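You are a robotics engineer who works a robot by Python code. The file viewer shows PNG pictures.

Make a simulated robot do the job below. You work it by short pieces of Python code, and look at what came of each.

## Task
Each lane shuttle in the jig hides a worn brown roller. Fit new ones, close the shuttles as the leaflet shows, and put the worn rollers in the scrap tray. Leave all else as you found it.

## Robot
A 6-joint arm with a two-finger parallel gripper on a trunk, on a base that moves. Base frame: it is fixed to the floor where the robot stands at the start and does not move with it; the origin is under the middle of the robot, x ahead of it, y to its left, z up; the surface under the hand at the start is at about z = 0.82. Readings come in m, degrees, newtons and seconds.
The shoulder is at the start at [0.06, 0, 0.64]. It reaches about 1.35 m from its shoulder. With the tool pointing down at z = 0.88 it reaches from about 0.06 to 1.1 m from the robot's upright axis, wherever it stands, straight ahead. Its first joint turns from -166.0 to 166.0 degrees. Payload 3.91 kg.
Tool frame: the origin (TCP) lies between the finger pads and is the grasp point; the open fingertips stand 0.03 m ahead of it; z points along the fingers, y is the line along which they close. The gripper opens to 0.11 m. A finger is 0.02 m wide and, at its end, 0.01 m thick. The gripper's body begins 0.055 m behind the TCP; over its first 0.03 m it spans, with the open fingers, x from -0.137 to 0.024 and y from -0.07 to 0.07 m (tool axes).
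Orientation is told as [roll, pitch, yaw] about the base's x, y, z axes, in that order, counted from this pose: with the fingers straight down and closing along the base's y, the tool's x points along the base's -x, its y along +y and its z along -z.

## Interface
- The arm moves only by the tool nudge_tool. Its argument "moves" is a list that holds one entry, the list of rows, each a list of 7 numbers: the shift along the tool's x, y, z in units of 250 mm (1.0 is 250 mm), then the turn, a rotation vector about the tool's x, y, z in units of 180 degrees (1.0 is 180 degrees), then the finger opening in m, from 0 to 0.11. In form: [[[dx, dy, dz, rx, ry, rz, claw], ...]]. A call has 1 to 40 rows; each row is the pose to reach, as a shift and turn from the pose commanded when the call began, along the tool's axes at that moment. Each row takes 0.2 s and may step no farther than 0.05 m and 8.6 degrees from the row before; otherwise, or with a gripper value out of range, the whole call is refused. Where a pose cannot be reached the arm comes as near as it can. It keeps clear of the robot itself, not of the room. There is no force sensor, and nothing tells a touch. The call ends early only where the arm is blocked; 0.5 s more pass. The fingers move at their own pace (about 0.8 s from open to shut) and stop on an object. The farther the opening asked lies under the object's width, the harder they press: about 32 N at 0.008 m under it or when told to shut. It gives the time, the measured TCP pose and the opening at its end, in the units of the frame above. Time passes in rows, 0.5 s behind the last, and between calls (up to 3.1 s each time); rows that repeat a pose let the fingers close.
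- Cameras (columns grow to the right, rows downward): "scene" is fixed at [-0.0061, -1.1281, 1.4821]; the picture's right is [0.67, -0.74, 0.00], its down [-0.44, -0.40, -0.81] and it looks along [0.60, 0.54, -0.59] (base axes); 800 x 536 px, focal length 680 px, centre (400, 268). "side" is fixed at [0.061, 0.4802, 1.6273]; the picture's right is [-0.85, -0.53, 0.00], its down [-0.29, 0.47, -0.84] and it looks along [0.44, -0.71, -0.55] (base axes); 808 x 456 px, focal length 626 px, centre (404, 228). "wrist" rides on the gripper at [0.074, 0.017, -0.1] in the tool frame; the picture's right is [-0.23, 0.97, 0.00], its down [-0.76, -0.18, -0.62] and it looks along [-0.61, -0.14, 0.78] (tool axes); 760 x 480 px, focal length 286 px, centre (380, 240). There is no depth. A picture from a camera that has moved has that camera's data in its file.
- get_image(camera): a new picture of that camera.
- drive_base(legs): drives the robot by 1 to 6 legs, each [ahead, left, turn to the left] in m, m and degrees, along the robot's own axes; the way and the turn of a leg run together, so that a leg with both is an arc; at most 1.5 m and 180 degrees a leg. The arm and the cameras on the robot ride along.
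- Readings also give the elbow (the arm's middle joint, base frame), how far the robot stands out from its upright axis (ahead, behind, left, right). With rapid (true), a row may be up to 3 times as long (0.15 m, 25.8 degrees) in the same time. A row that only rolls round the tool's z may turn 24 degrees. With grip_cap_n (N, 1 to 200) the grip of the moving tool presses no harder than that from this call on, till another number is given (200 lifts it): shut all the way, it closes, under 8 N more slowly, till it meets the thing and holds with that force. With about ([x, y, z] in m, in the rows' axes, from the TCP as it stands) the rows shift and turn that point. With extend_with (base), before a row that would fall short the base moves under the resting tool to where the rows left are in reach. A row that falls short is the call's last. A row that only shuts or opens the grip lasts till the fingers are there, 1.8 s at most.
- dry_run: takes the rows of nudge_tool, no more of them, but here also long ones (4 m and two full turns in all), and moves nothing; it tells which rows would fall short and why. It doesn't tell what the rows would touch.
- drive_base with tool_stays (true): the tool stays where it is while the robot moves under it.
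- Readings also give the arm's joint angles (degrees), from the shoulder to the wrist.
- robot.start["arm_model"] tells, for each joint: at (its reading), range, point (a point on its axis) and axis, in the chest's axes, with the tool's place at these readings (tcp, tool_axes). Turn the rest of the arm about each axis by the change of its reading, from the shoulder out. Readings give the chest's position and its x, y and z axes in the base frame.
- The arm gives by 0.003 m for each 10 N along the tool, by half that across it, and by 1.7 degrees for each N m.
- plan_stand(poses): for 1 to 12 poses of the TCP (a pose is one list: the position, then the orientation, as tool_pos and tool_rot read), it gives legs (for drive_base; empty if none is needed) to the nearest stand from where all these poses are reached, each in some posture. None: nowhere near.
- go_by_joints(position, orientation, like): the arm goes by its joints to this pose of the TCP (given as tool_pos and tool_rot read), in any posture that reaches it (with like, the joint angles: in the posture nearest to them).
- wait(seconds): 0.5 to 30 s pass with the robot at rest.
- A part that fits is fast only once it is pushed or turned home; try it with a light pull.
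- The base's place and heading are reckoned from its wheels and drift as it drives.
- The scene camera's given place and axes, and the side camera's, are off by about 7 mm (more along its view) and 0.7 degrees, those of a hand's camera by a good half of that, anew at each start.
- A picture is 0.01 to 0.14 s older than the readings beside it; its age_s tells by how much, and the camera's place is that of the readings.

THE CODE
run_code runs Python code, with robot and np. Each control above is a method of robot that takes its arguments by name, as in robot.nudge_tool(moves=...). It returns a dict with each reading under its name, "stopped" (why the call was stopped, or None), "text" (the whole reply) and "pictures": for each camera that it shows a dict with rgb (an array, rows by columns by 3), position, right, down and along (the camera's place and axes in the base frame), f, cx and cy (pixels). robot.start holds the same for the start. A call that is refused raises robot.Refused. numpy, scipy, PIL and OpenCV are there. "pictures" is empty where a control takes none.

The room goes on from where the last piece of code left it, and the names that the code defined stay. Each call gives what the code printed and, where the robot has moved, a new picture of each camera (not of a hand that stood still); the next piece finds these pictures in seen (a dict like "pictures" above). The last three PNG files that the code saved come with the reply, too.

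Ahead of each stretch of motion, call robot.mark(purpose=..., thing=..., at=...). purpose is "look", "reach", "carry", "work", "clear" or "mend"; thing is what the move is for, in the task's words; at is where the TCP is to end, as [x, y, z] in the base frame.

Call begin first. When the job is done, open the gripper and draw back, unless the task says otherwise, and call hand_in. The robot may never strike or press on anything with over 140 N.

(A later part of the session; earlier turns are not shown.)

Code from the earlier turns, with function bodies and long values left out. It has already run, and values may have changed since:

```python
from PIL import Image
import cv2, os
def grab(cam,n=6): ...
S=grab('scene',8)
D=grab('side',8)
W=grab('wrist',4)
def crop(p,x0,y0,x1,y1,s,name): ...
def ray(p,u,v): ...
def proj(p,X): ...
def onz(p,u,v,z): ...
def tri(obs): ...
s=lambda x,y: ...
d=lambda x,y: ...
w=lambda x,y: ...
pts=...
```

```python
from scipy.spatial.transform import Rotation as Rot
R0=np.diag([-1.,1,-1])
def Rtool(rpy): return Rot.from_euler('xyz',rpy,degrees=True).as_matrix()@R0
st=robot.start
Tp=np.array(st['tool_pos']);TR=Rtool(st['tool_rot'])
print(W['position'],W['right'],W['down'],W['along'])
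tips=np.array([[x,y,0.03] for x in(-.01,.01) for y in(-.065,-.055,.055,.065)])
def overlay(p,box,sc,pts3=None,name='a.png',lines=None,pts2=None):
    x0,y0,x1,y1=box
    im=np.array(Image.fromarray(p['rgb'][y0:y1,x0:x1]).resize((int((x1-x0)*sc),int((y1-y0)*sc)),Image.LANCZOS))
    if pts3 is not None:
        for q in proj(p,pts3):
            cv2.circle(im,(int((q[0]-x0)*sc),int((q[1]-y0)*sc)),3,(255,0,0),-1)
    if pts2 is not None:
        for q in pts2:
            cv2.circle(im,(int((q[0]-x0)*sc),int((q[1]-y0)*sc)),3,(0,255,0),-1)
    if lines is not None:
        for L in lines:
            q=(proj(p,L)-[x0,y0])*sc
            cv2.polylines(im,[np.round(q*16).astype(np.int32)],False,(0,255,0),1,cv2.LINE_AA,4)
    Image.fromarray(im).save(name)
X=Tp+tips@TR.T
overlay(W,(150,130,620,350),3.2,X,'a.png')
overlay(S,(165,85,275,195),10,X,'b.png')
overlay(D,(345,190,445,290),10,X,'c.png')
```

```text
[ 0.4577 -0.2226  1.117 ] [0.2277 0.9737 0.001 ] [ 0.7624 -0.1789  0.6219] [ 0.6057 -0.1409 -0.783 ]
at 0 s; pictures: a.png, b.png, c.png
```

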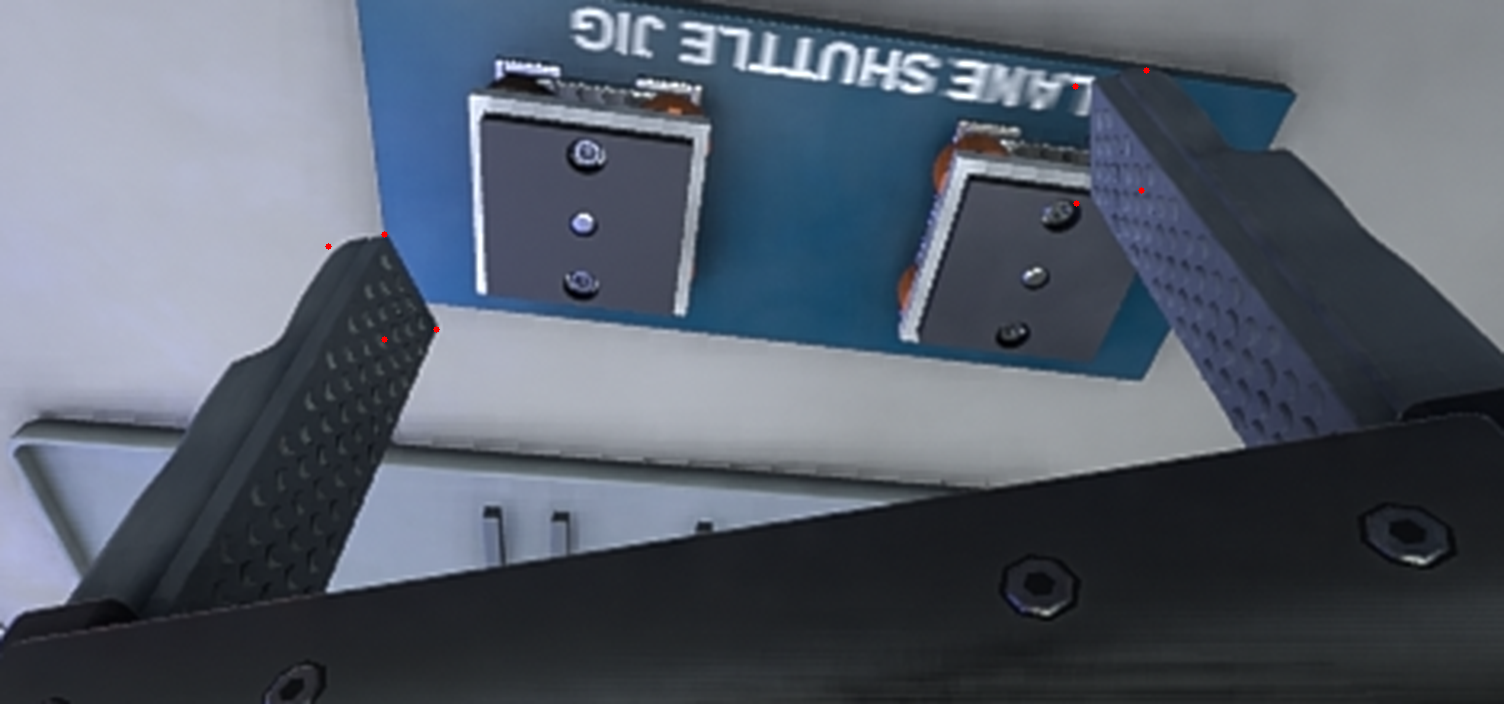

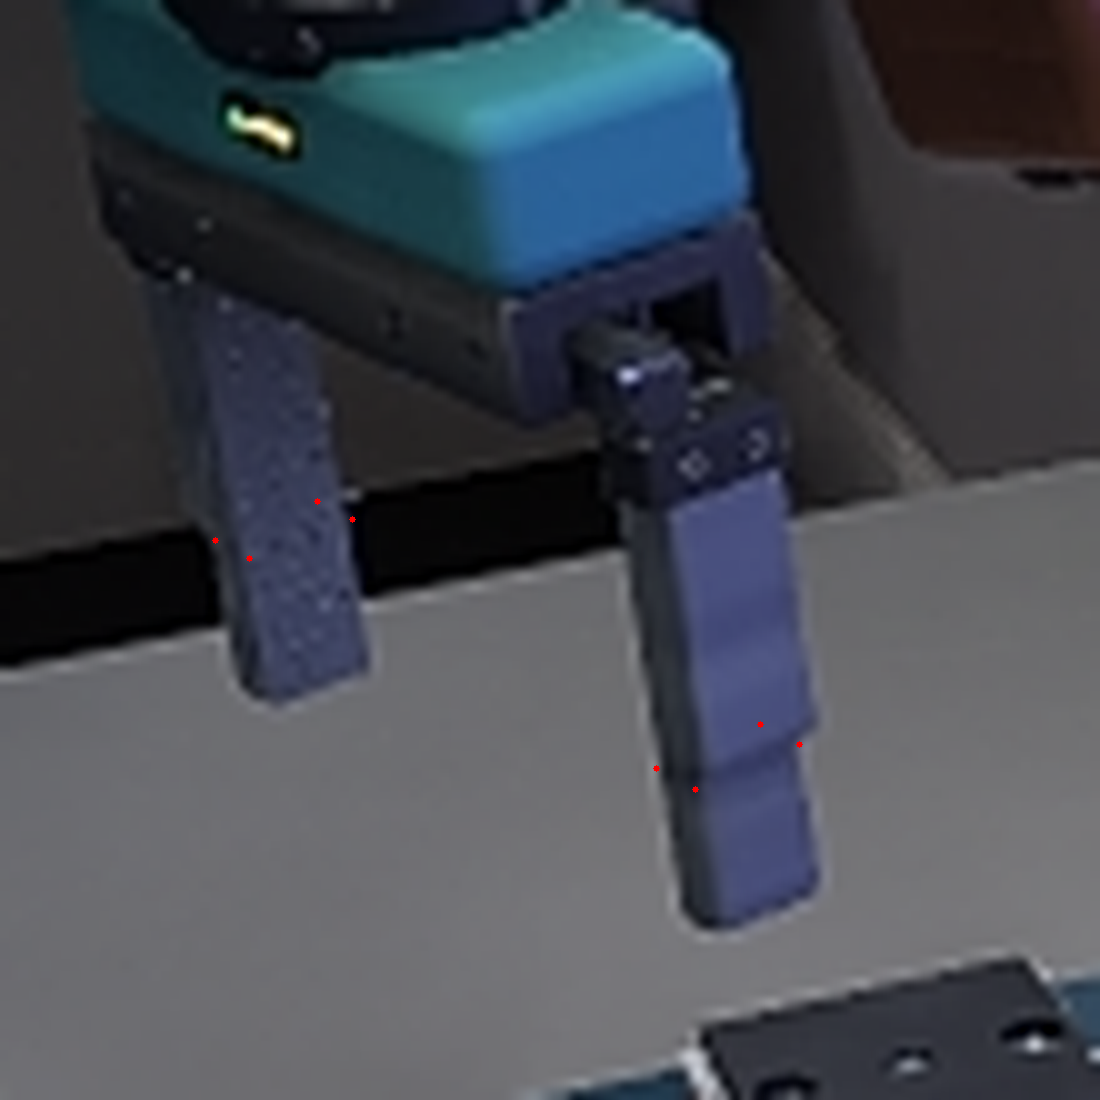

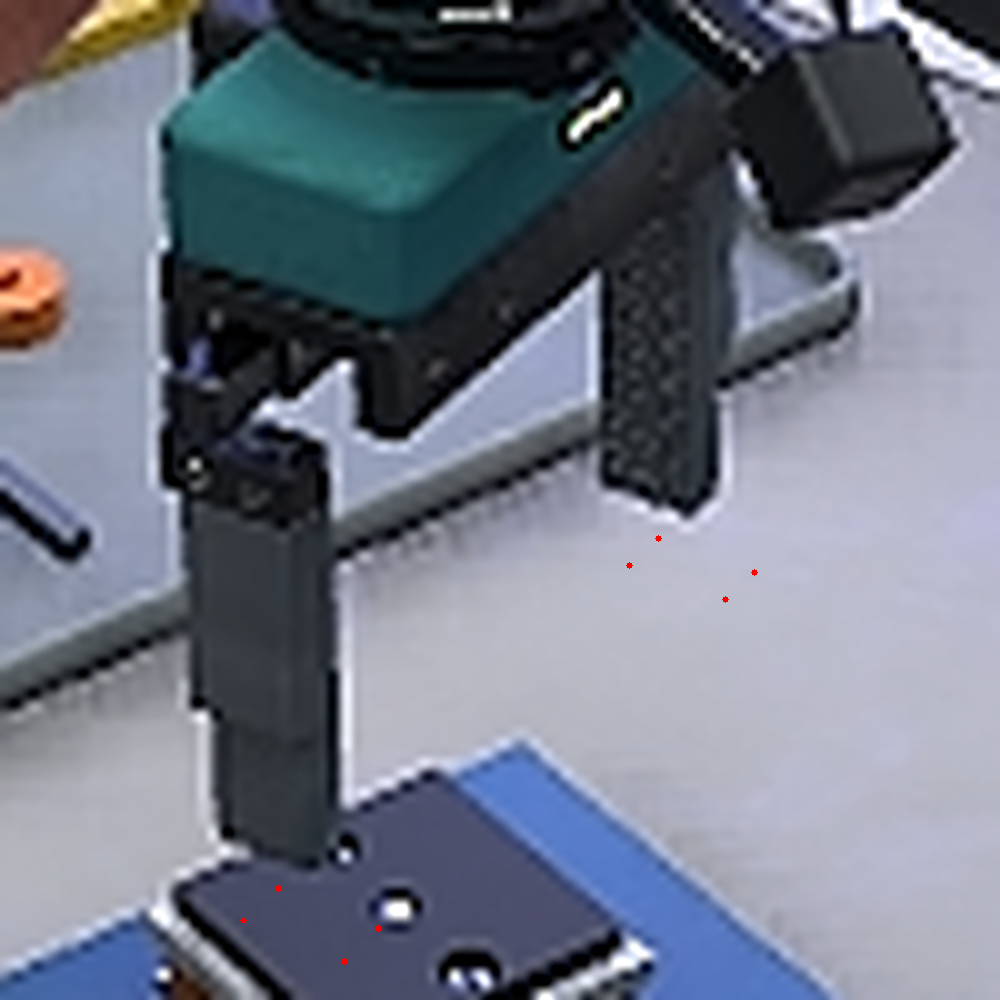

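```python
from scipy.optimize import least_squares
def camR(p): 
    M=np.stack([p['right'],p['down'],p['along']],1); u,_,vt=np.linalg.svd(M); return u@vt
def mkcam(p,pos,R):
    q=dict(p); q['position']=pos; q['right'],q['down'],q['along']=R.T; return q
def adj(p,x):
    R=camR(p); return mkcam(p,np.array(p['position'])+R@x[:3],R@Rot.from_rotvec(x[3:6]).as_matrix())
Tp0=np.array([0.5300,-0.2400,1.0178])
print(TR.T@(W['position']-Tp), TR.T@camR(W))
wf=lambda x,y:(150+x/3.2,130+y/3.2); sf=lambda x,y:(165+x/10,85+y/10); df=lambda x,y:(345+x/10,190+y/10)
fing=[('w',[.01,-.055,.03],wf(386,235)),('w',[-.01,-.055,.03],wf(436,326)),('w',[.01,.055,.03],wf(1090,82)),('w',[-.01,.055,.03],wf(1093,200)),
('s',[.01,.055,.03],sf(275,705)),('s',[-.01,.055,.03],sf(372,668)),('s',[.01,-.055,.03],sf(682,915)),('s',[.01,-.064,.03],sf(720,934)),('s',[-.01,-.064,.03],sf(822,890)),
('d',[-.01,-.055,.03],df(602,485)),('d',[.01,-.055,.03],df(690,518)),('d',[-.01,.064,.03],df(215,838)),('d',[.01,.064,.03],df(315,870))]
sb=lambda x,y:(S,200+x/4.5,130+y/4.5); da=lambda x,y:(D,180+x/6.5,170+y/6.5)
pts.update({'r1a':[sb(615,213),da(508,747)],'r1b':[sb(988,121),da(238,464)],'r2a':[sb(641,243),da(598,707)],'r2b':[sb(1022,149),da(323,430)],
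'r3a':[sb(708,310),da(786,624)],'r3b':[sb(1097,207),da(499,364)],'r4a':[sb(740,344),da(868,588)],'r4b':[sb(1135,236),da(582,332)],
'r5a':[sb(812,416),da(1041,512)],'r5b':[sb(1218,302),da(745,268)],'r6a':[sb(848,454),da(1119,476)],'r6b':[sb(1259,334),da(822,242)],
'leafTL':[(S,440+331/3.2,140+31/3.2),(D,415+62/7,40+368/7)],
'table far corner':[(S,396,108),(D,67,275)],
})
names=list(pts); X0=np.array([tri(pts[k])[0] for k in names])
def res(x,show=False):
    c={id(S):adj(S,x[:6]),id(D):adj(D,x[6:12]),id(W):adj(W,x[12:18])}
    cc={'s':c[id(S)],'d':c[id(D)],'w':c[id(W)]}
    r=[x[:3]/[.006,.006,.01],x[3:6]/.01,x[6:9]/[.006,.006,.01],x[9:12]/.01,x[12:15]/.003,x[15:18]/.005]
    for k,t,uv in fing:
        e=proj(cc[k],Tp+TR@np.array(t))-uv; r.append(e/0.8)
        if show: print(k,t,e.round(1))
    X=x[18:].reshape(-1,3)
    for k,Xk in zip(names,X):
        es=[proj(c[id(p)],Xk)-[u,v] for p,u,v in pts[k]]; r+= [e/0.5 for e in es]
        if show: print(k,Xk,np.round(es,1).tolist())
    I=names.index
    for grp in (['jig x-y-','jig x+y-','jig x-y+','jig x+y+'],['A c','B c'],[f'r{i}{j}' for i in range(1,7) for j in 'ab'],['roll1','roll2']):
        z=X[[I(g) for g in grp],2]; r.append((z-z.mean())/0.0005)
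    return np.concatenate(r)
sol=least_squares(res,np.r_[np.zeros(18),X0.ravel()],loss='soft_l1',x_scale=0.01)
res(sol.x,True); print(sol.x[:18].reshape(3,6))
Sx,Dx,Wx=sol.x[:6],sol.x[6:12],sol.x[12:18]
PT=dict(zip(names,sol.x[18:].reshape(-1,3)))
```

```text
[ 0.0729  0.0185 -0.0992] [[-0.2277 -0.7624 -0.6057]
 [ 0.9737 -0.1789 -0.1409]
 [-0.001  -0.6219  0.7831]]
w [0.01, -0.055, 0.03] [ 0.1 -0.7]
w [-0.01, -0.055, 0.03] [1.  1.1]
w [0.01, 0.055, 0.03] [ 0.1 -0.3]
w [-0.01, 0.055, 0.03] [-1.   0.3]
s [0.01, 0.055, 0.03] [-0.3 -0. ]
s [-0.01, 0.055, 0.03] [ 0.4 -0.4]
s [0.01, -0.055, 0.03] [-0.1  0.1]
s [0.01, -0.064, 0.03] [-0.4  0.1]
s [-0.01, -0.064, 0.03] [-0.  -0.1]
d [-0.01, -0.055, 0.03] [-0.3 -0.2]
d [0.01, -0.055, 0.03] [ 0.5 -0.1]
d [-0.01, 0.064, 0.03] [ 0.2 -0.5]
d [0.01, 0.064, 0.03] [0.2 0.3]
A c [ 0.5924 -0.305   0.8629] [[-0.1, 0.1], [0.1, -0.1], [0.0, 0.1]]
A s1 [ 0.5702 -0.2963  0.8632] [[-0.1, 0.2], [-0.2, -0.3], [0.0, -0.1]]
A s2 [ 0.6141 -0.3132  0.8634] [[-0.1, 0.2], [0.0, 0.1]]
B c [ 0.6454 -0.1667  0.863 ] [[-0.1, 0.2], [-0.0, 0.0], [0.0, 0.1]]
B s1 [ 0.6236 -0.158   0.8629] [[0.0, 0.1], [0.1, 0.1], [0.1, 0.1]]
B s2 [ 0.6676 -0.1749  0.8632] [[0.1, -0.0], [0.0, -0.0], [0.0, -0.0]]
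jig x-y- [ 0.5093 -0.3516  0.8327] [[-0.1, -0.2], [-0.3, -0.0], [-0.2, -0.0]]
jig x+y- [ 0.6221 -0.3951  0.833 ] [[0.1, 0.0], [0.0, 0.3]]
jig x-y+ [ 0.6153 -0.076   0.8329] [[0.2, 0.0], [-0.0, 0.0], [0.0, -0.1]]
jig x+y+ [ 0.7285 -0.1197  0.8328] [[-0.2, 0.1], [-0.0, 0.2]]
Aplate x-y- [ 0.5463 -0.3255  0.8566] [[0.6, -0.7], [0.1, 0.3], [-0.0, -0.2]]
Aplate x-y+ [ 0.5718 -0.2584  0.8574] [[0.1, -0.1], [-0.1, -0.0], [-0.0, -0.1]]
roll1 [ 0.9284 -0.2833  0.8357] [[-0.0, -0.0], [0.0, -0.1]]
roll2 [ 0.8155 -0.4776  0.8358] [[0.0, 0.0], [0.0, 0.1]]
r1a [ 0.8232 -0.1928  0.8309] [[-0.1, 0.2], [-0.1, -0.2]]
r1b [ 1.0054 -0.2566  0.831 ] [[-0.0, 0.1], [-0.0, -0.0]]
r2a [ 0.8122 -0.2217  0.831 ] [[0.0, 0.1], [-0.0, 0.1]]
r2b [ 0.9952 -0.2866  0.8309] [[0.0, -0.2], [0.1, 0.1]]
r3a [ 0.79  -0.286  0.831] [[0.0, 0.0], [-0.0, 0.0]]
r3b [ 0.9731 -0.3495  0.8309] [[-0.1, -0.1], [0.0, -0.1]]
r4a [ 0.7797 -0.3154  0.8308] [[0.0, -0.3], [0.1, 0.0]]
r4b [ 0.9624 -0.3801  0.831 ] [[-0.0, 0.1], [-0.1, -0.1]]
r5a [ 0.7574 -0.3784  0.831 ] [[0.1, 0.0], [0.0, 0.1]]
r5b [ 0.9404 -0.4432  0.8309] [[0.0, -0.0], [0.0, 0.0]]
r6a [ 0.7468 -0.4085  0.831 ] [[0.2, -0.2], [0.2, 0.4]]
r6b [ 0.9293 -0.473   0.8309] [[-0.1, 0.2], [-0.1, -0.3]]
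leafTL [ 0.7414 -0.6992  1.0825] [[-0.0, 0.0], [-0.0, -0.1]]
table far corner [ 1.193  -0.016   0.8188] [[0.1, -0.1], [0.0, 0.1]]
[[-0.0017 -0.0057  0.0167  0.0176 -0.0053  0.002 ]
 [ 0.0041  0.0026 -0.0022 -0.0108  0.0011  0.0011]
 [-0.0009 -0.0001  0.0025 -0.0005 -0.0022  0.0009]]
at 0 s; pictures: none, as the robot has not moved
```

```python
Sc=adj(S,Sx);Dc=adj(D,Dx);Wc=adj(W,Wx)
def ortho(p,c,yaw,size,z,res_=0.0002,name=None,grid=0.01):
    # top-down view: up = +x', left = +y'
    a=np.radians(yaw); ex=np.array([np.cos(a),np.sin(a),0]); ey=np.array([-np.sin(a),np.cos(a),0])
    h,w_=int(size[0]/res_),int(size[1]/res_)
    I,J=np.meshgrid(np.arange(h),np.arange(w_),indexing='ij')
    X=np.array([c[0],c[1],z])+(-(I+.5-h/2)*res_)[...,None]*ex+(-(J+.5-w_/2)*res_)[...,None]*ey
    q=proj(p,X).astype(np.float32)-0.5
    im=cv2.remap(p['rgb'],q[...,0],q[...,1],cv2.INTER_CUBIC)
    if grid:
        ov=im.copy()
        for k in range(-100,101):
            i=int(round(h/2+k*grid/res_)); j=int(round(w_/2+k*grid/res_)); col=(255,0,0) if k==0 else (0,255,0)
            cv2.line(ov,(0,i),(w_,i),col,1); cv2.line(ov,(j,0),(j,h),col,1)
        im=cv2.addWeighted(ov,0.3,im,0.7,0)
    if name: Image.fromarray(im).save(name)
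    return im
print('rack end',tri([(Sc,*sb(1275,388)[1:]),(Dc,*da(958,222)[1:])]))
for z in(0.836,0.84):
    print(z,onz(Sc,*sb(1313,399)[1:],z),onz(Sc,*sb(1358,434)[1:],z),onz(Dc,*da(1182,113)[1:],z))
print('leaf BL',onz(Sc,454,344,0.822),'BR',onz(Dc,415+988/7,40+765/7,0.822))
print('scrap',[onz(Sc,u,v,0.835) for u,v in[(275,352),(345,333),(380,388),(304,416)]])
print('wall',onz(Sc,396,108,0.822),onz(Sc,520,182,0.822))
print('driver',onz(Sc,454,453,0.825),onz(Sc,511,520,0.835))
ortho(Sc,(0.75,-0.4),-20,(0.7,0.9),0.828,0.0007,'a.png',0.05)
ortho(Dc,(0.75,-0.4),-20,(0.7,0.9),0.828,0.0007,'b.png',0.05)
A=np.array([0.5922,-0.3049]);B=np.array([0.6455,-0.1665])
Image.fromarray(np.hstack([ortho(p,A,-21,(0.1,0.1),0.8635,0.0002) for p in(Wc,Sc,Dc)])).save('c.png')
```

```text
rack end (array([ 0.8931, -0.5075,  0.8339]), [array([-0.3,  0.6]), array([-0.3, -0.5])])
0.836 [ 0.8956 -0.5252  0.836 ] [ 0.8858 -0.5542  0.836 ] [ 0.8651 -0.6124  0.836 ]
0.84 [ 0.89   -0.5289  0.84  ] [ 0.8803 -0.5577  0.84  ] [ 0.861  -0.6068  0.84  ]
leaf BL [ 0.5974 -0.6769  0.822 ] BR [ 0.5371 -1.0976  0.822 ]
scrap [array([ 0.4061, -0.5112,  0.835 ]), array([ 0.4993, -0.5545,  0.835 ]), array([ 0.4539, -0.6675,  0.835 ]), array([ 0.3553, -0.6304,  0.835 ])]
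wall [ 1.1866 -0.0217  0.822 ] [ 1.0689 -0.4704  0.822 ]
driver [ 0.4424 -0.8006  0.825 ] [ 0.4065 -0.9067  0.835 ]
at 0 s; pictures: a.png, b.png, c.png
```

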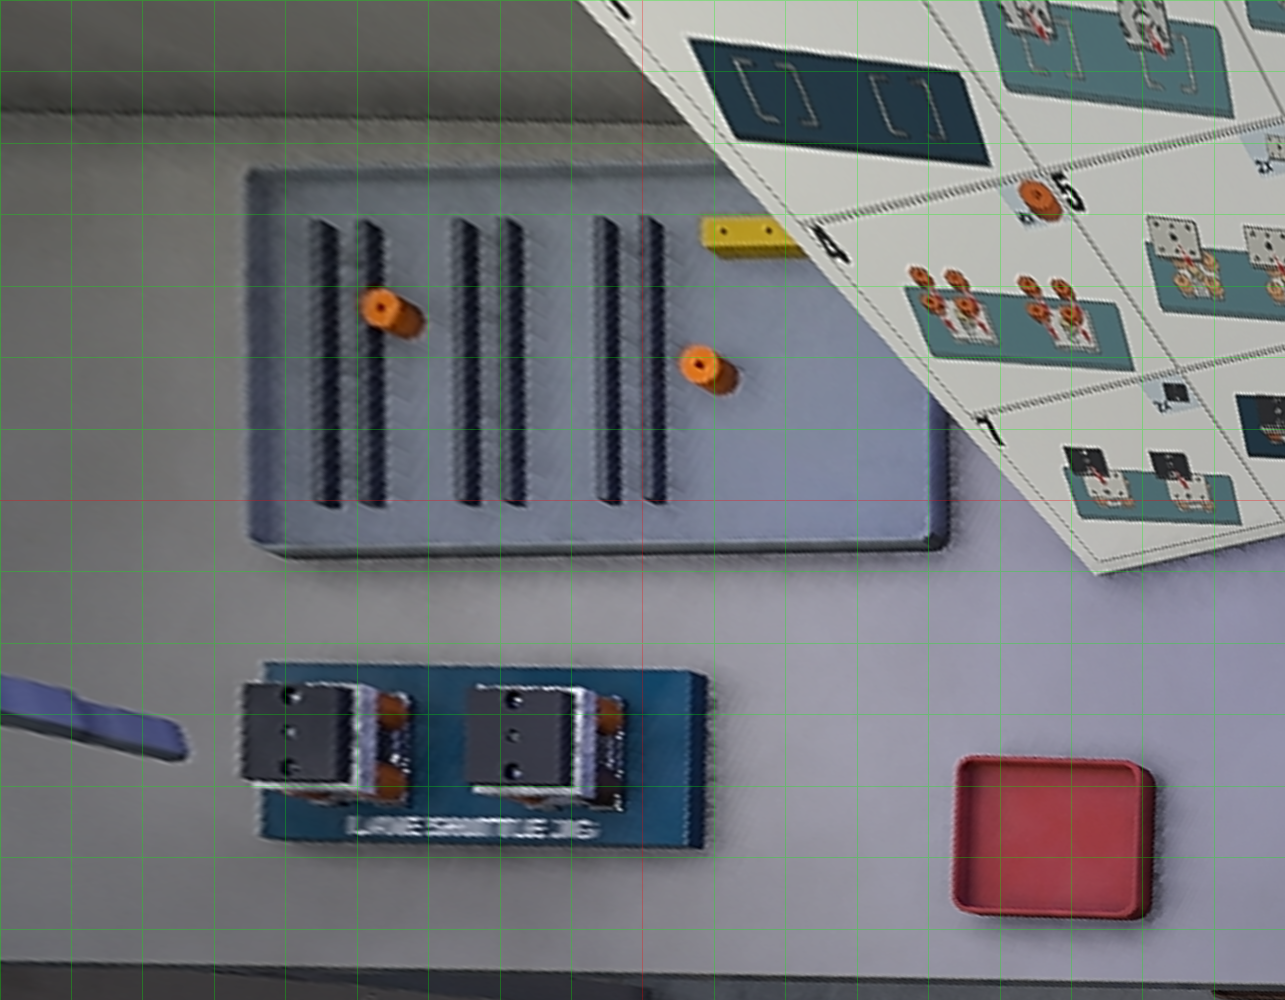

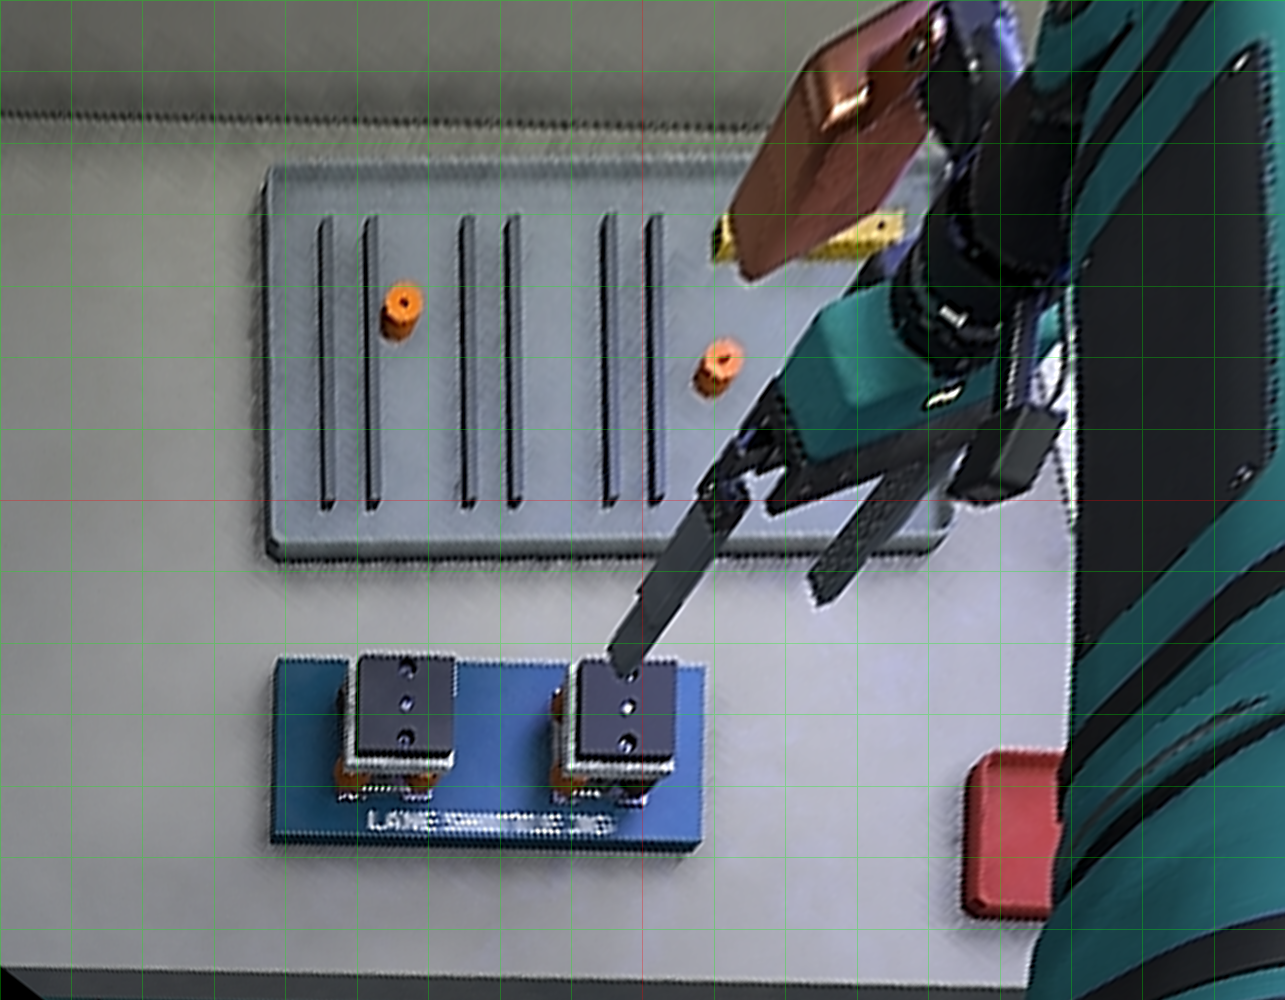

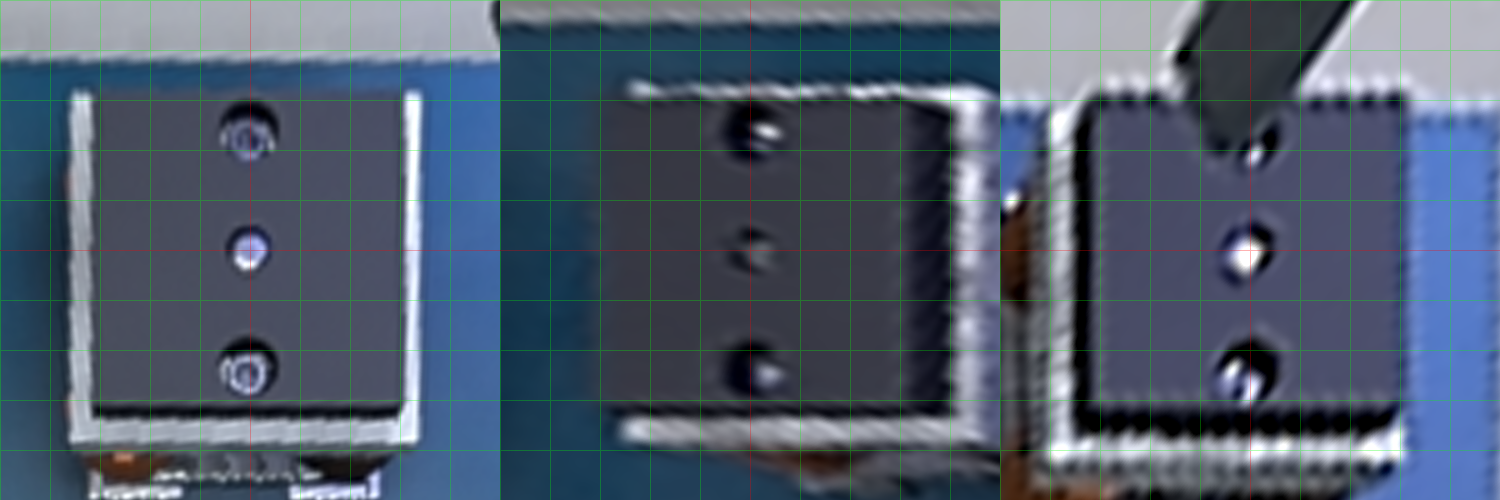

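```python
from scipy.spatial.transform import Slerp
class C: pass
cmd=C(); cmd.p=Tp.copy(); cmd.R=TR.copy(); cmd.w=0.11
LOG=[]
def RY(yaw): return Rtool([0,0,yaw])
def yawof(R): return Rot.from_matrix(R@R0.T).as_euler('xyz',degrees=True)
def rows_from(poses):
    rows=[]
    for p,R,w_ in poses:
        rows.append([*(cmd.R.T@(p-cmd.p)/0.25),*(Rot.from_matrix(cmd.R.T@R).as_rotvec()/np.pi),float(np.clip(w_,0,0.11))])
    return [[float(v) for v in r] for r in rows]
def send(poses,**kw):
    r=None
    for i in range(0,len(poses),40):
        ch=poses[i:i+40]
        r=robot.nudge_tool(moves=[rows_from(ch)],**kw)
        cmd.p,cmd.R,cmd.w=np.array(ch[-1][0],float),ch[-1][1].copy(),ch[-1][2]
        e=np.array(r['tool_pos'])-cmd.p
        LOG.append(dict(p=cmd.p.copy(),R=cmd.R.copy(),w=cmd.w,r={k:v for k,v in r.items() if k!='pictures'}))
        print('t',r['clock'],'cmd',cmd.p,yawof(cmd.R).round(2),'err mm',(e*1000).round(1),'rot',r['tool_rot'],'w',r['width'],'stopped',r['stopped'])
        if r['stopped']: print(r['text']); break
    return r
def plan(wps,vmax=0.042,amax=7.5,rad=0.03,vend=0.008,v0=0.015,acc=0.014):
    """wps: list of (pos,R or yaw or None,width or None[,vlimit per row on the way to it]); rounded corners, eased speed"""
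    Ps=[cmd.p.copy()];Rs=[cmd.R.copy()];Ws=[cmd.w];Vs=[]
    for wp in wps:
        Ps.append(np.array(wp[0],float)); R=wp[1]
        Rs.append(Rs[-1] if R is None else (RY(R) if np.isscalar(R) else R))
        Ws.append(Ws[-1] if wp[2] is None else wp[2]); Vs.append(wp[3] if len(wp)>3 else vmax)
    n=len(Ps)-1; Ps=np.array(Ps); L=np.linalg.norm(np.diff(Ps,axis=0),axis=1)+1e-9
    U=np.linspace(0,n,n*400+1)
    PP=np.stack([np.interp(U,np.arange(n+1),Ps[:,k]) for k in range(3)],1)
    for i in range(1,n):
        ra=min(rad,L[i-1]*0.45); rb=min(rad,L[i]*0.45)
        ua,ub=i-ra/L[i-1],i+rb/L[i]; m=(U>=ua)&(U<=ub)
        a=Ps[i]+(Ps[i-1]-Ps[i])*ra/L[i-1]; b=Ps[i]+(Ps[i+1]-Ps[i])*rb/L[i]
        t=np.interp(U[m],[ua,i,ub],[0,.5,1])[:,None]; PP[m]=(1-t)**2*a+2*t*(1-t)*Ps[i]+t**2*b
    sl=Slerp(np.arange(n+1),Rot.from_matrix(Rs))
    ang=np.array([np.degrees(Rot.from_matrix(Rs[i].T@Rs[i+1]).magnitude()) for i in range(n)])
    ds=np.linalg.norm(np.diff(PP,axis=0),axis=1); seg=np.minimum((U[:-1]+1e-9).astype(int),n-1)
    v=np.array(Vs)[seg].astype(float); v[0]=min(v[0],v0); v[-1]=min(v[-1],vend)
    for i in range(1,len(v)): v[i]=min(v[i],np.sqrt(v[i-1]**2+2*acc*ds[i]))
    for i in range(len(v)-2,-1,-1): v[i]=min(v[i],np.sqrt(v[i+1]**2+2*acc*ds[i]))
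    dt=np.maximum(ds/v,ang[seg]/400/amax)+1e-9
    T=np.r_[0,np.cumsum(dt)]; N=max(1,int(np.ceil(T[-1]-1e-6)))
    us=np.interp(np.arange(1,N+1)/N*T[-1],T,U); us[-1]=n
    return [(np.array([np.interp(u,U,PP[:,k]) for k in range(3)]),sl(u).as_matrix(),float(np.interp(u,np.arange(n+1),Ws))) for u in us]
def go(wps,cap=None,**kw):
    k={} if cap is None else dict(grip_cap_n=cap)
    return send(plan(wps,**kw),**k)
# wrist camera mount in the tool frame
MR=TR.T@camR(Wc); Mp=TR.T@(Wc['position']-Tp)
VIEWS=[]
def look(n=3,tag=''):
    p=grab('wrist',n); del p['ims']
    raw=dict(p)
    q=mkcam(p,cmd.p+cmd.R@Mp,cmd.R@MR); q['tp']=cmd.p.copy(); q['tR']=cmd.R.copy(); q['raw']={k:v for k,v in raw.items() if k!='rgb'}; q['tag']=tag
    print('cam given in cmd tool frame',cmd.R.T@(raw['position']-cmd.p), np.degrees(Rot.from_matrix((cmd.R.T@camR(raw))@(TR.T@camR(W)).T).as_rotvec()).round(2))
    VIEWS.append(q); return q
def fixed(n=4):
    a=grab('scene',n); b=grab('side',n); return adj(a,Sx),adj(b,Dx)
YJ=-21.0
robot.mark(purpose='reach',thing='black pad of the right shuttle',at=[A[0],A[1],0.889])
r=go([([A[0],A[1],0.95],YJ,0.082),([A[0],A[1],0.918],YJ,0.082)])
V1=look(tag='over padA')
crop(V1,250,90,520,300,5,'a.png')
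ortho(V1,A,YJ,(0.1,0.1),0.8635,0.0001,'b.png')
```

```text
t 2.6 cmd [ 0.5922 -0.3049  0.918 ] [  0.   0. -21.] err mm [0.9 1.9 1.7] rot [0.1, 0.1, -21.0] w 0.0818 stopped None
cam given in cmd tool frame [ 0.0732  0.0182 -0.101 ] [ 0.01 -0.17 -0.19]
at 3 s; pictures: scene, wrist, side, a.png, b.png
```

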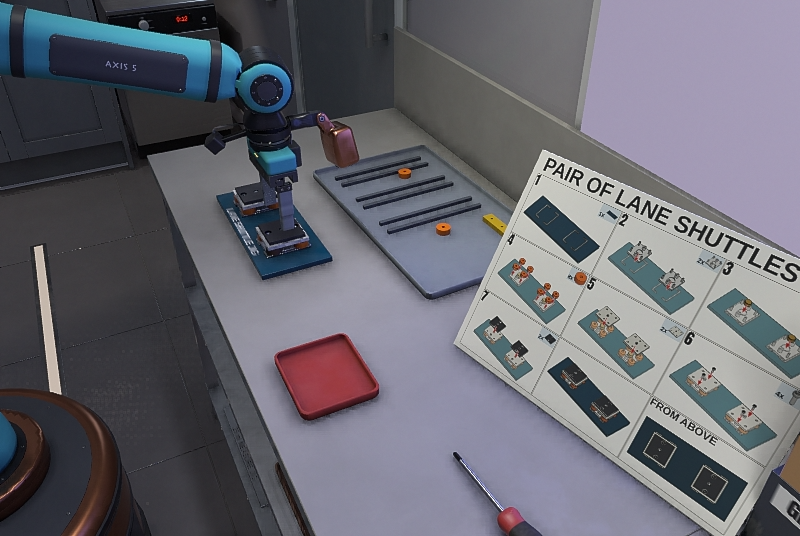

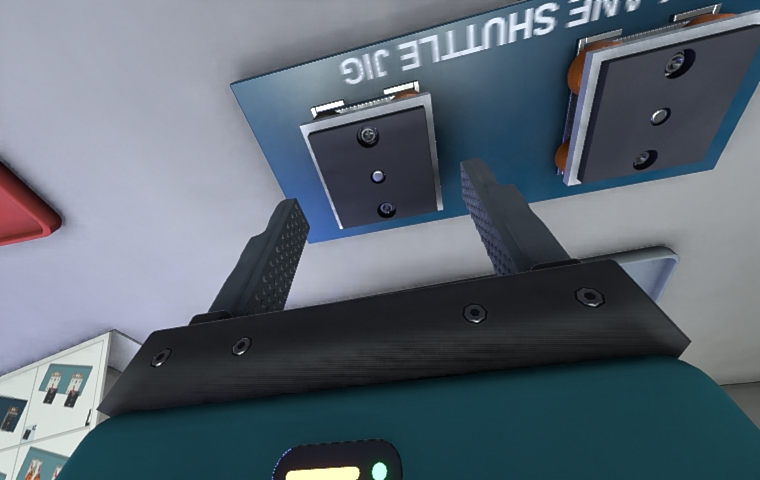

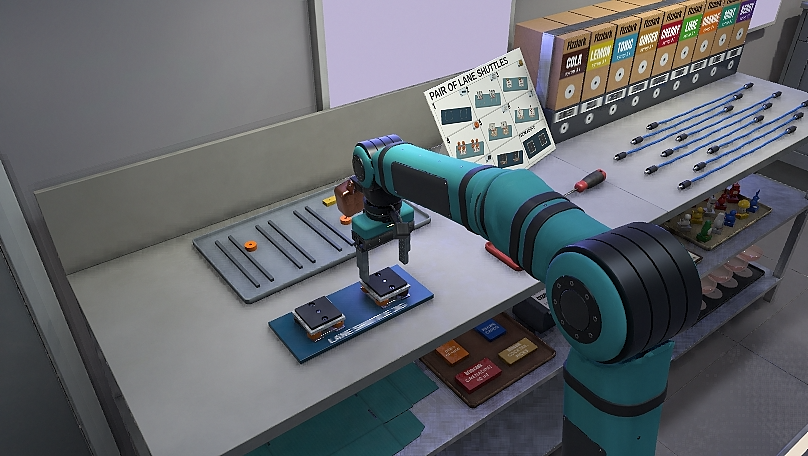

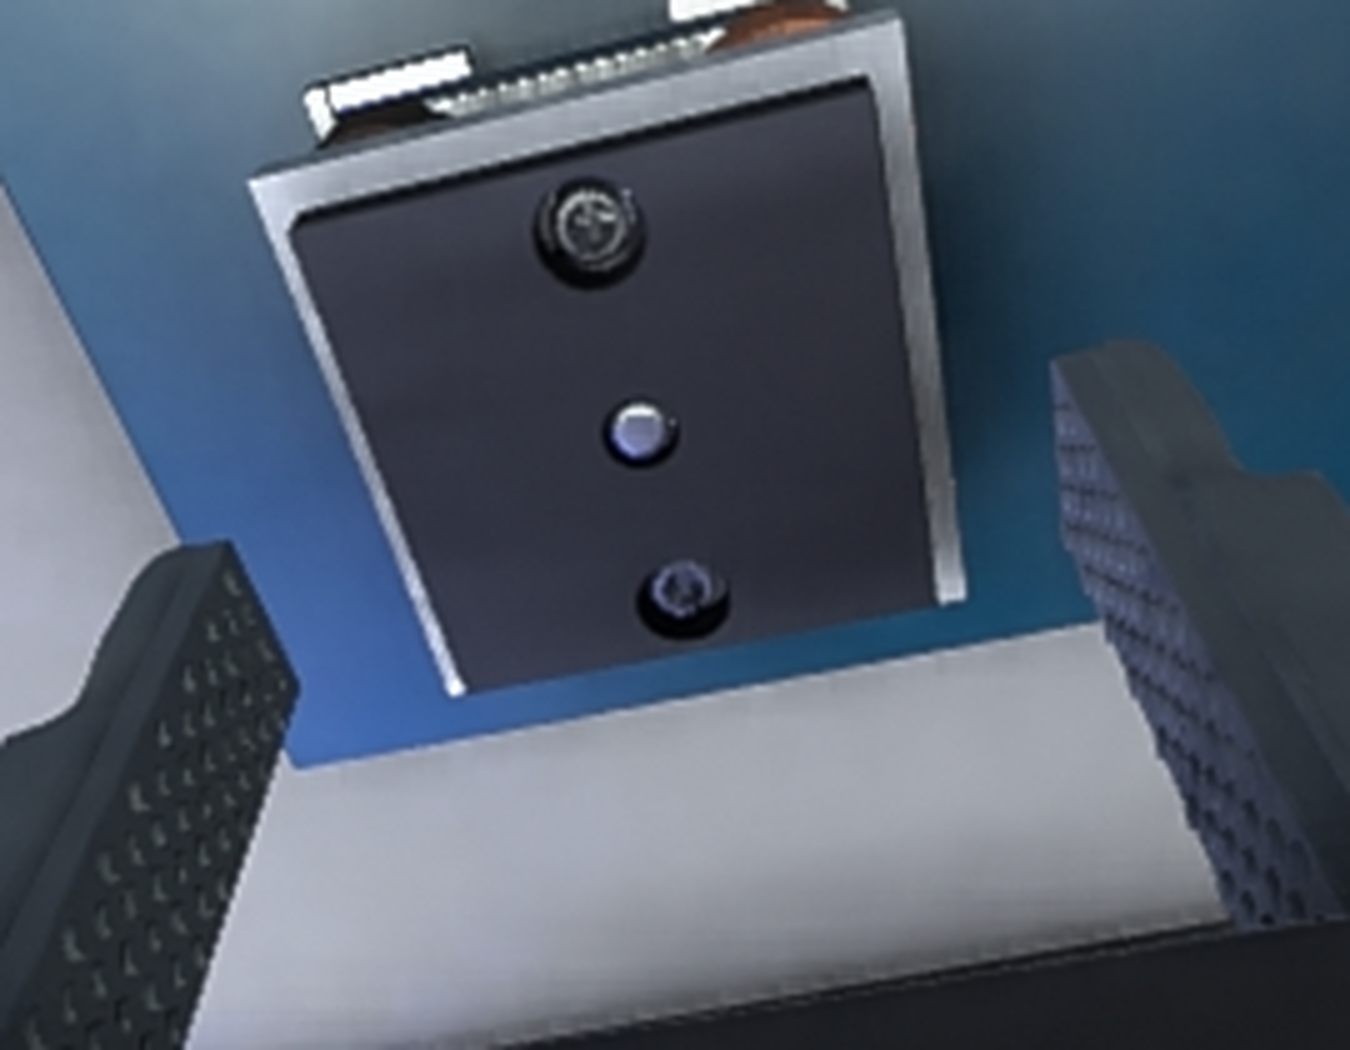

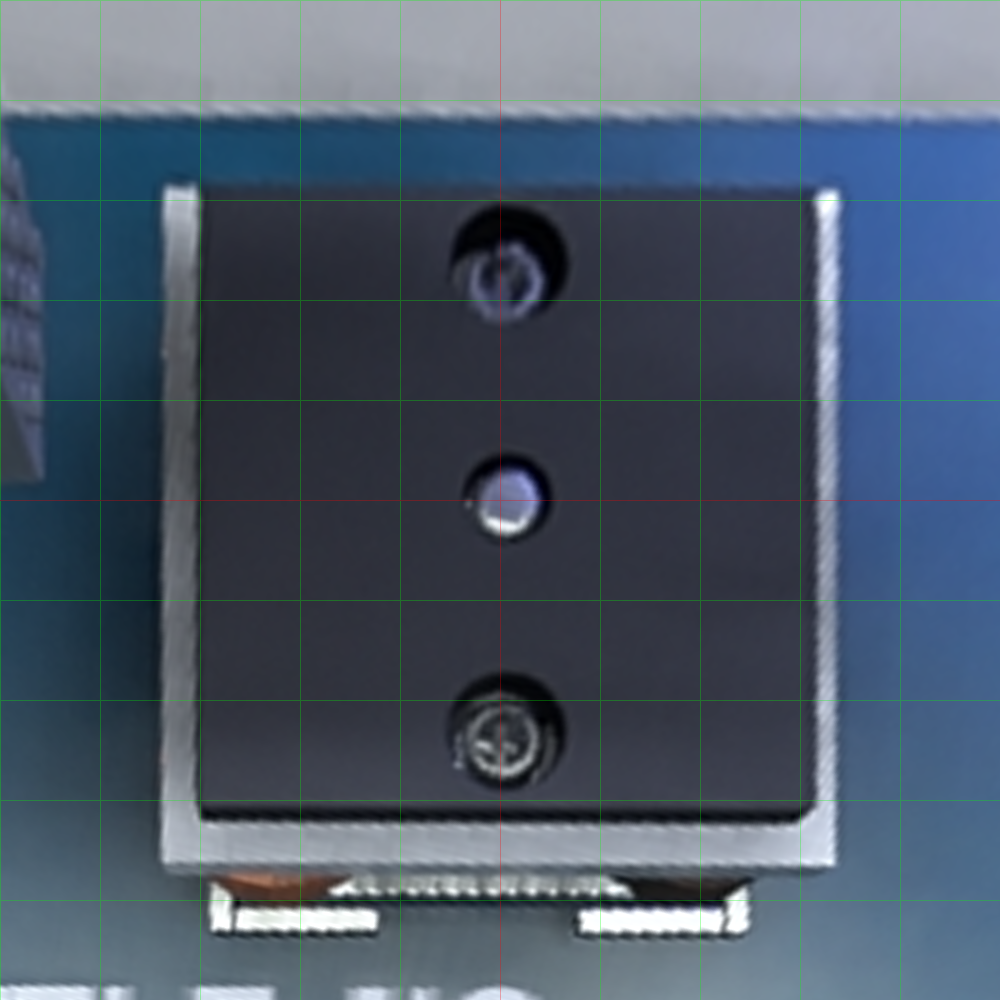

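```python
V1=look(10,tag='over padA')
a=crop(V1,350,118,386,154,18,'a.png'); b=crop(V1,658,45,698,81,18,'a.png')
Image.fromarray(np.hstack([np.array(a),np.array(b)])).save('a.png')
crop(V1,540,0,760,200,6,'b.png')
crop(V1,0,320,160,480,8,'c.png')
```

```text
cam given in cmd tool frame [ 0.0732  0.0182 -0.101 ] [ 0.01 -0.17 -0.19]
at 3 s; pictures: a.png, b.png, c.png
```

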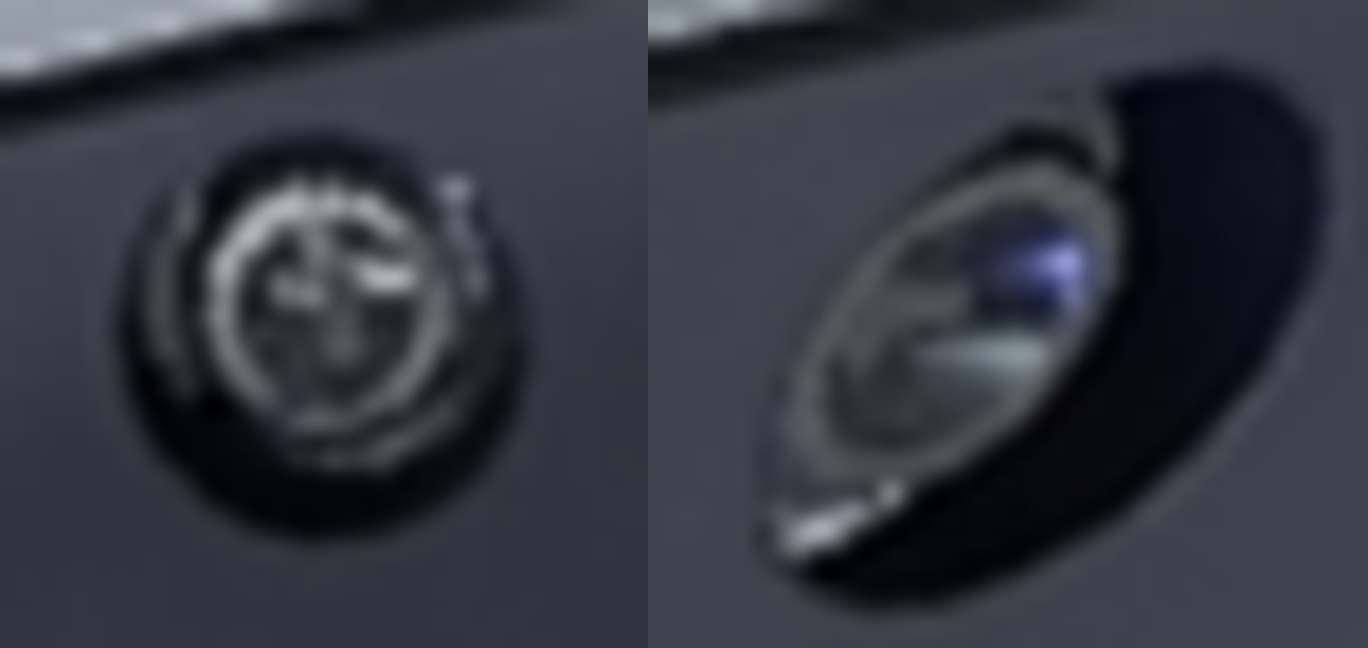

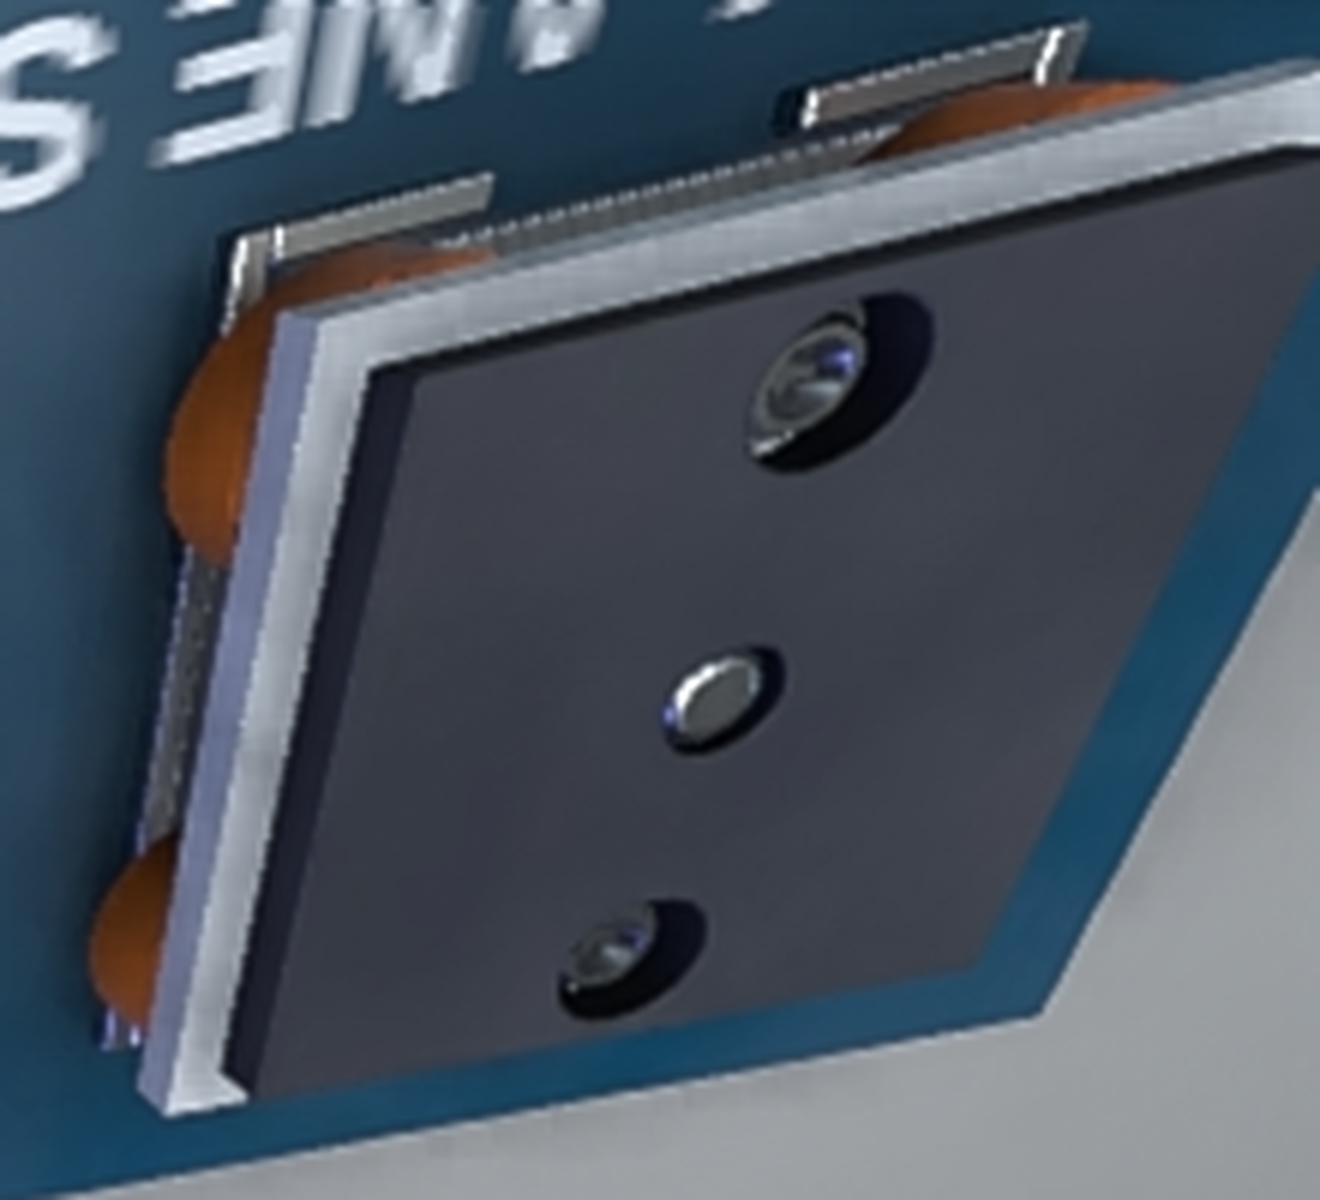

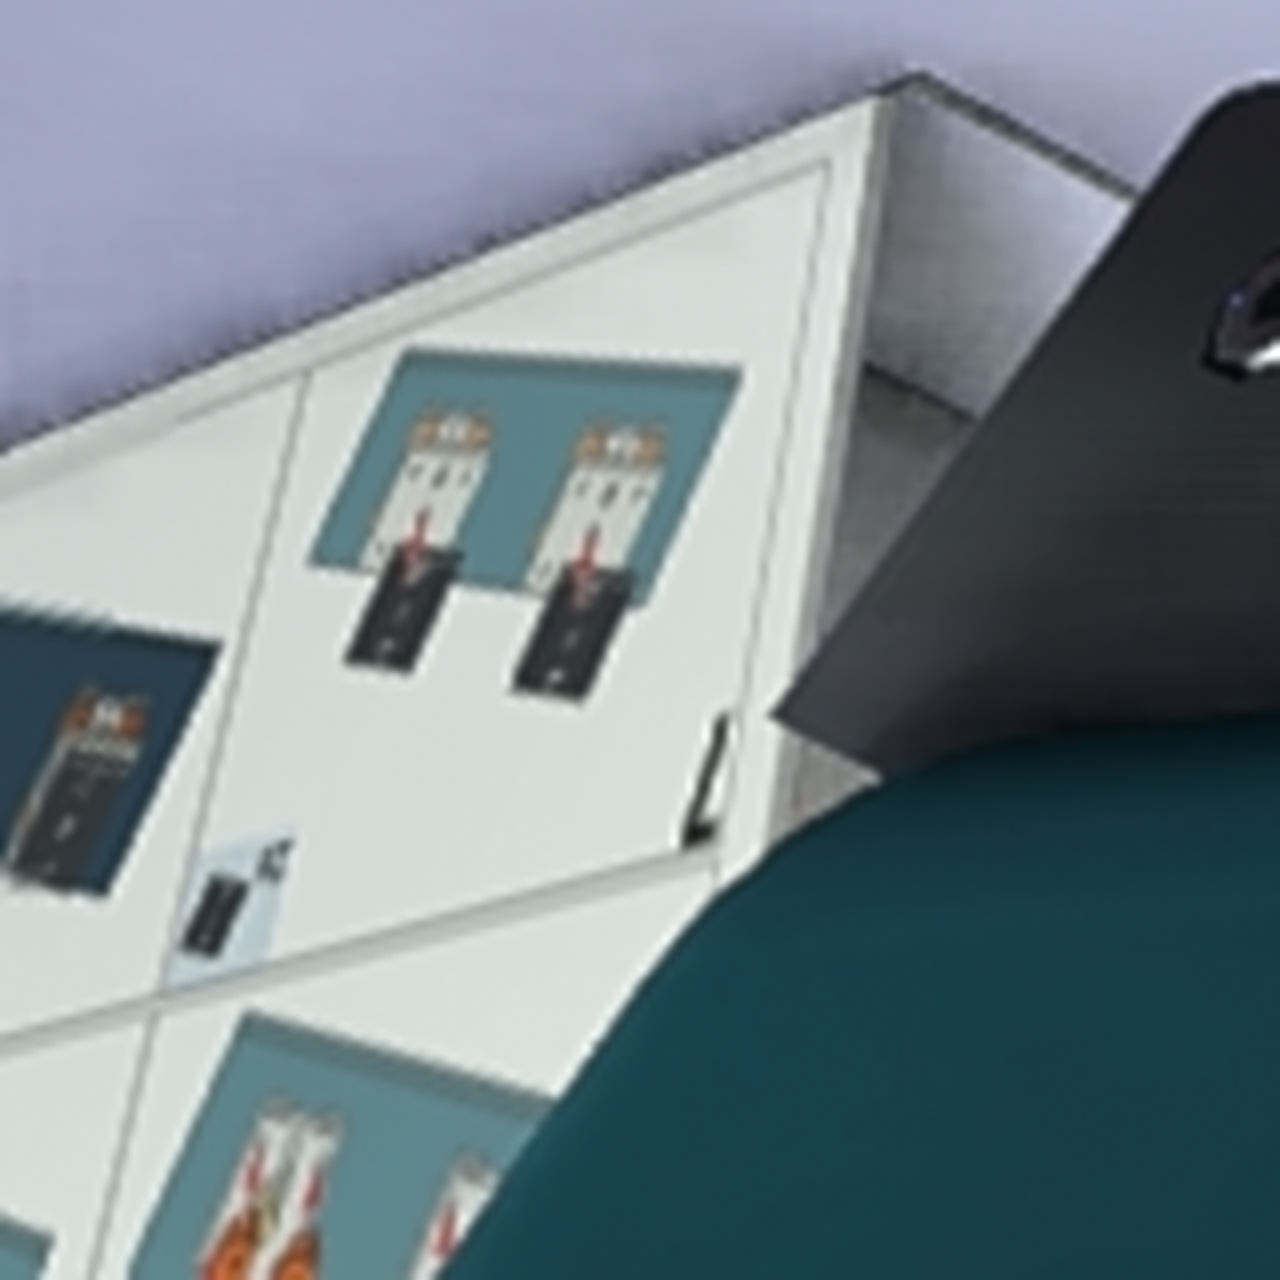

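```python
S1,D1=fixed(6)
def tipsW(w_=None,p=None,R=None):
    w_=cmd.w if w_ is None else w_; p=cmd.p if p is None else p; R=cmd.R if R is None else R
    L=[]
    for sg in(-1,1):
        y0=sg*w_/2;y1=sg*(w_/2+0.009)
        L.append(p+np.array([[.01,y0,0],[.01,y0,.03],[-.01,y0,.03],[-.01,y0,0]])@R.T)
        L.append(p+np.array([[.01,y0,.03],[.01,y1,.03],[-.01,y1,.03],[-.01,y0,.03]])@R.T)
    return L
def J2W(c,yaw,xy,z):
    a=np.radians(yaw); xy=np.atleast_2d(xy); M=np.array([[np.cos(a),-np.sin(a)],[np.sin(a),np.cos(a)]])
    return np.c_[np.array(c[:2])+xy@M.T,np.full(len(xy),z)]
def sq(c,yaw,hx,hy,z): return J2W(c,yaw,[[hx,hy],[hx,-hy],[-hx,-hy],[-hx,hy],[hx,hy]],z)
def circ(c,r_,z):
    t=np.linspace(0,2*np.pi,41); return np.c_[c[0]+r_*np.cos(t),c[1]+r_*np.sin(t),np.full(41,z)]
L=tipsW()+[sq(A,YJ,.0312,.0312,.8635),sq(A,YJ,.036,.036,.8575)]
overlay(S1,(245,185,325,265),14,None,'a.png',L)
overlay(D1,(345,235,425,315),14,None,'b.png',L)
overlay(V1,(220,60,520,260),5,None,'c.png',L)
```

```text
at 3 s; pictures: a.png, b.png, c.png
```

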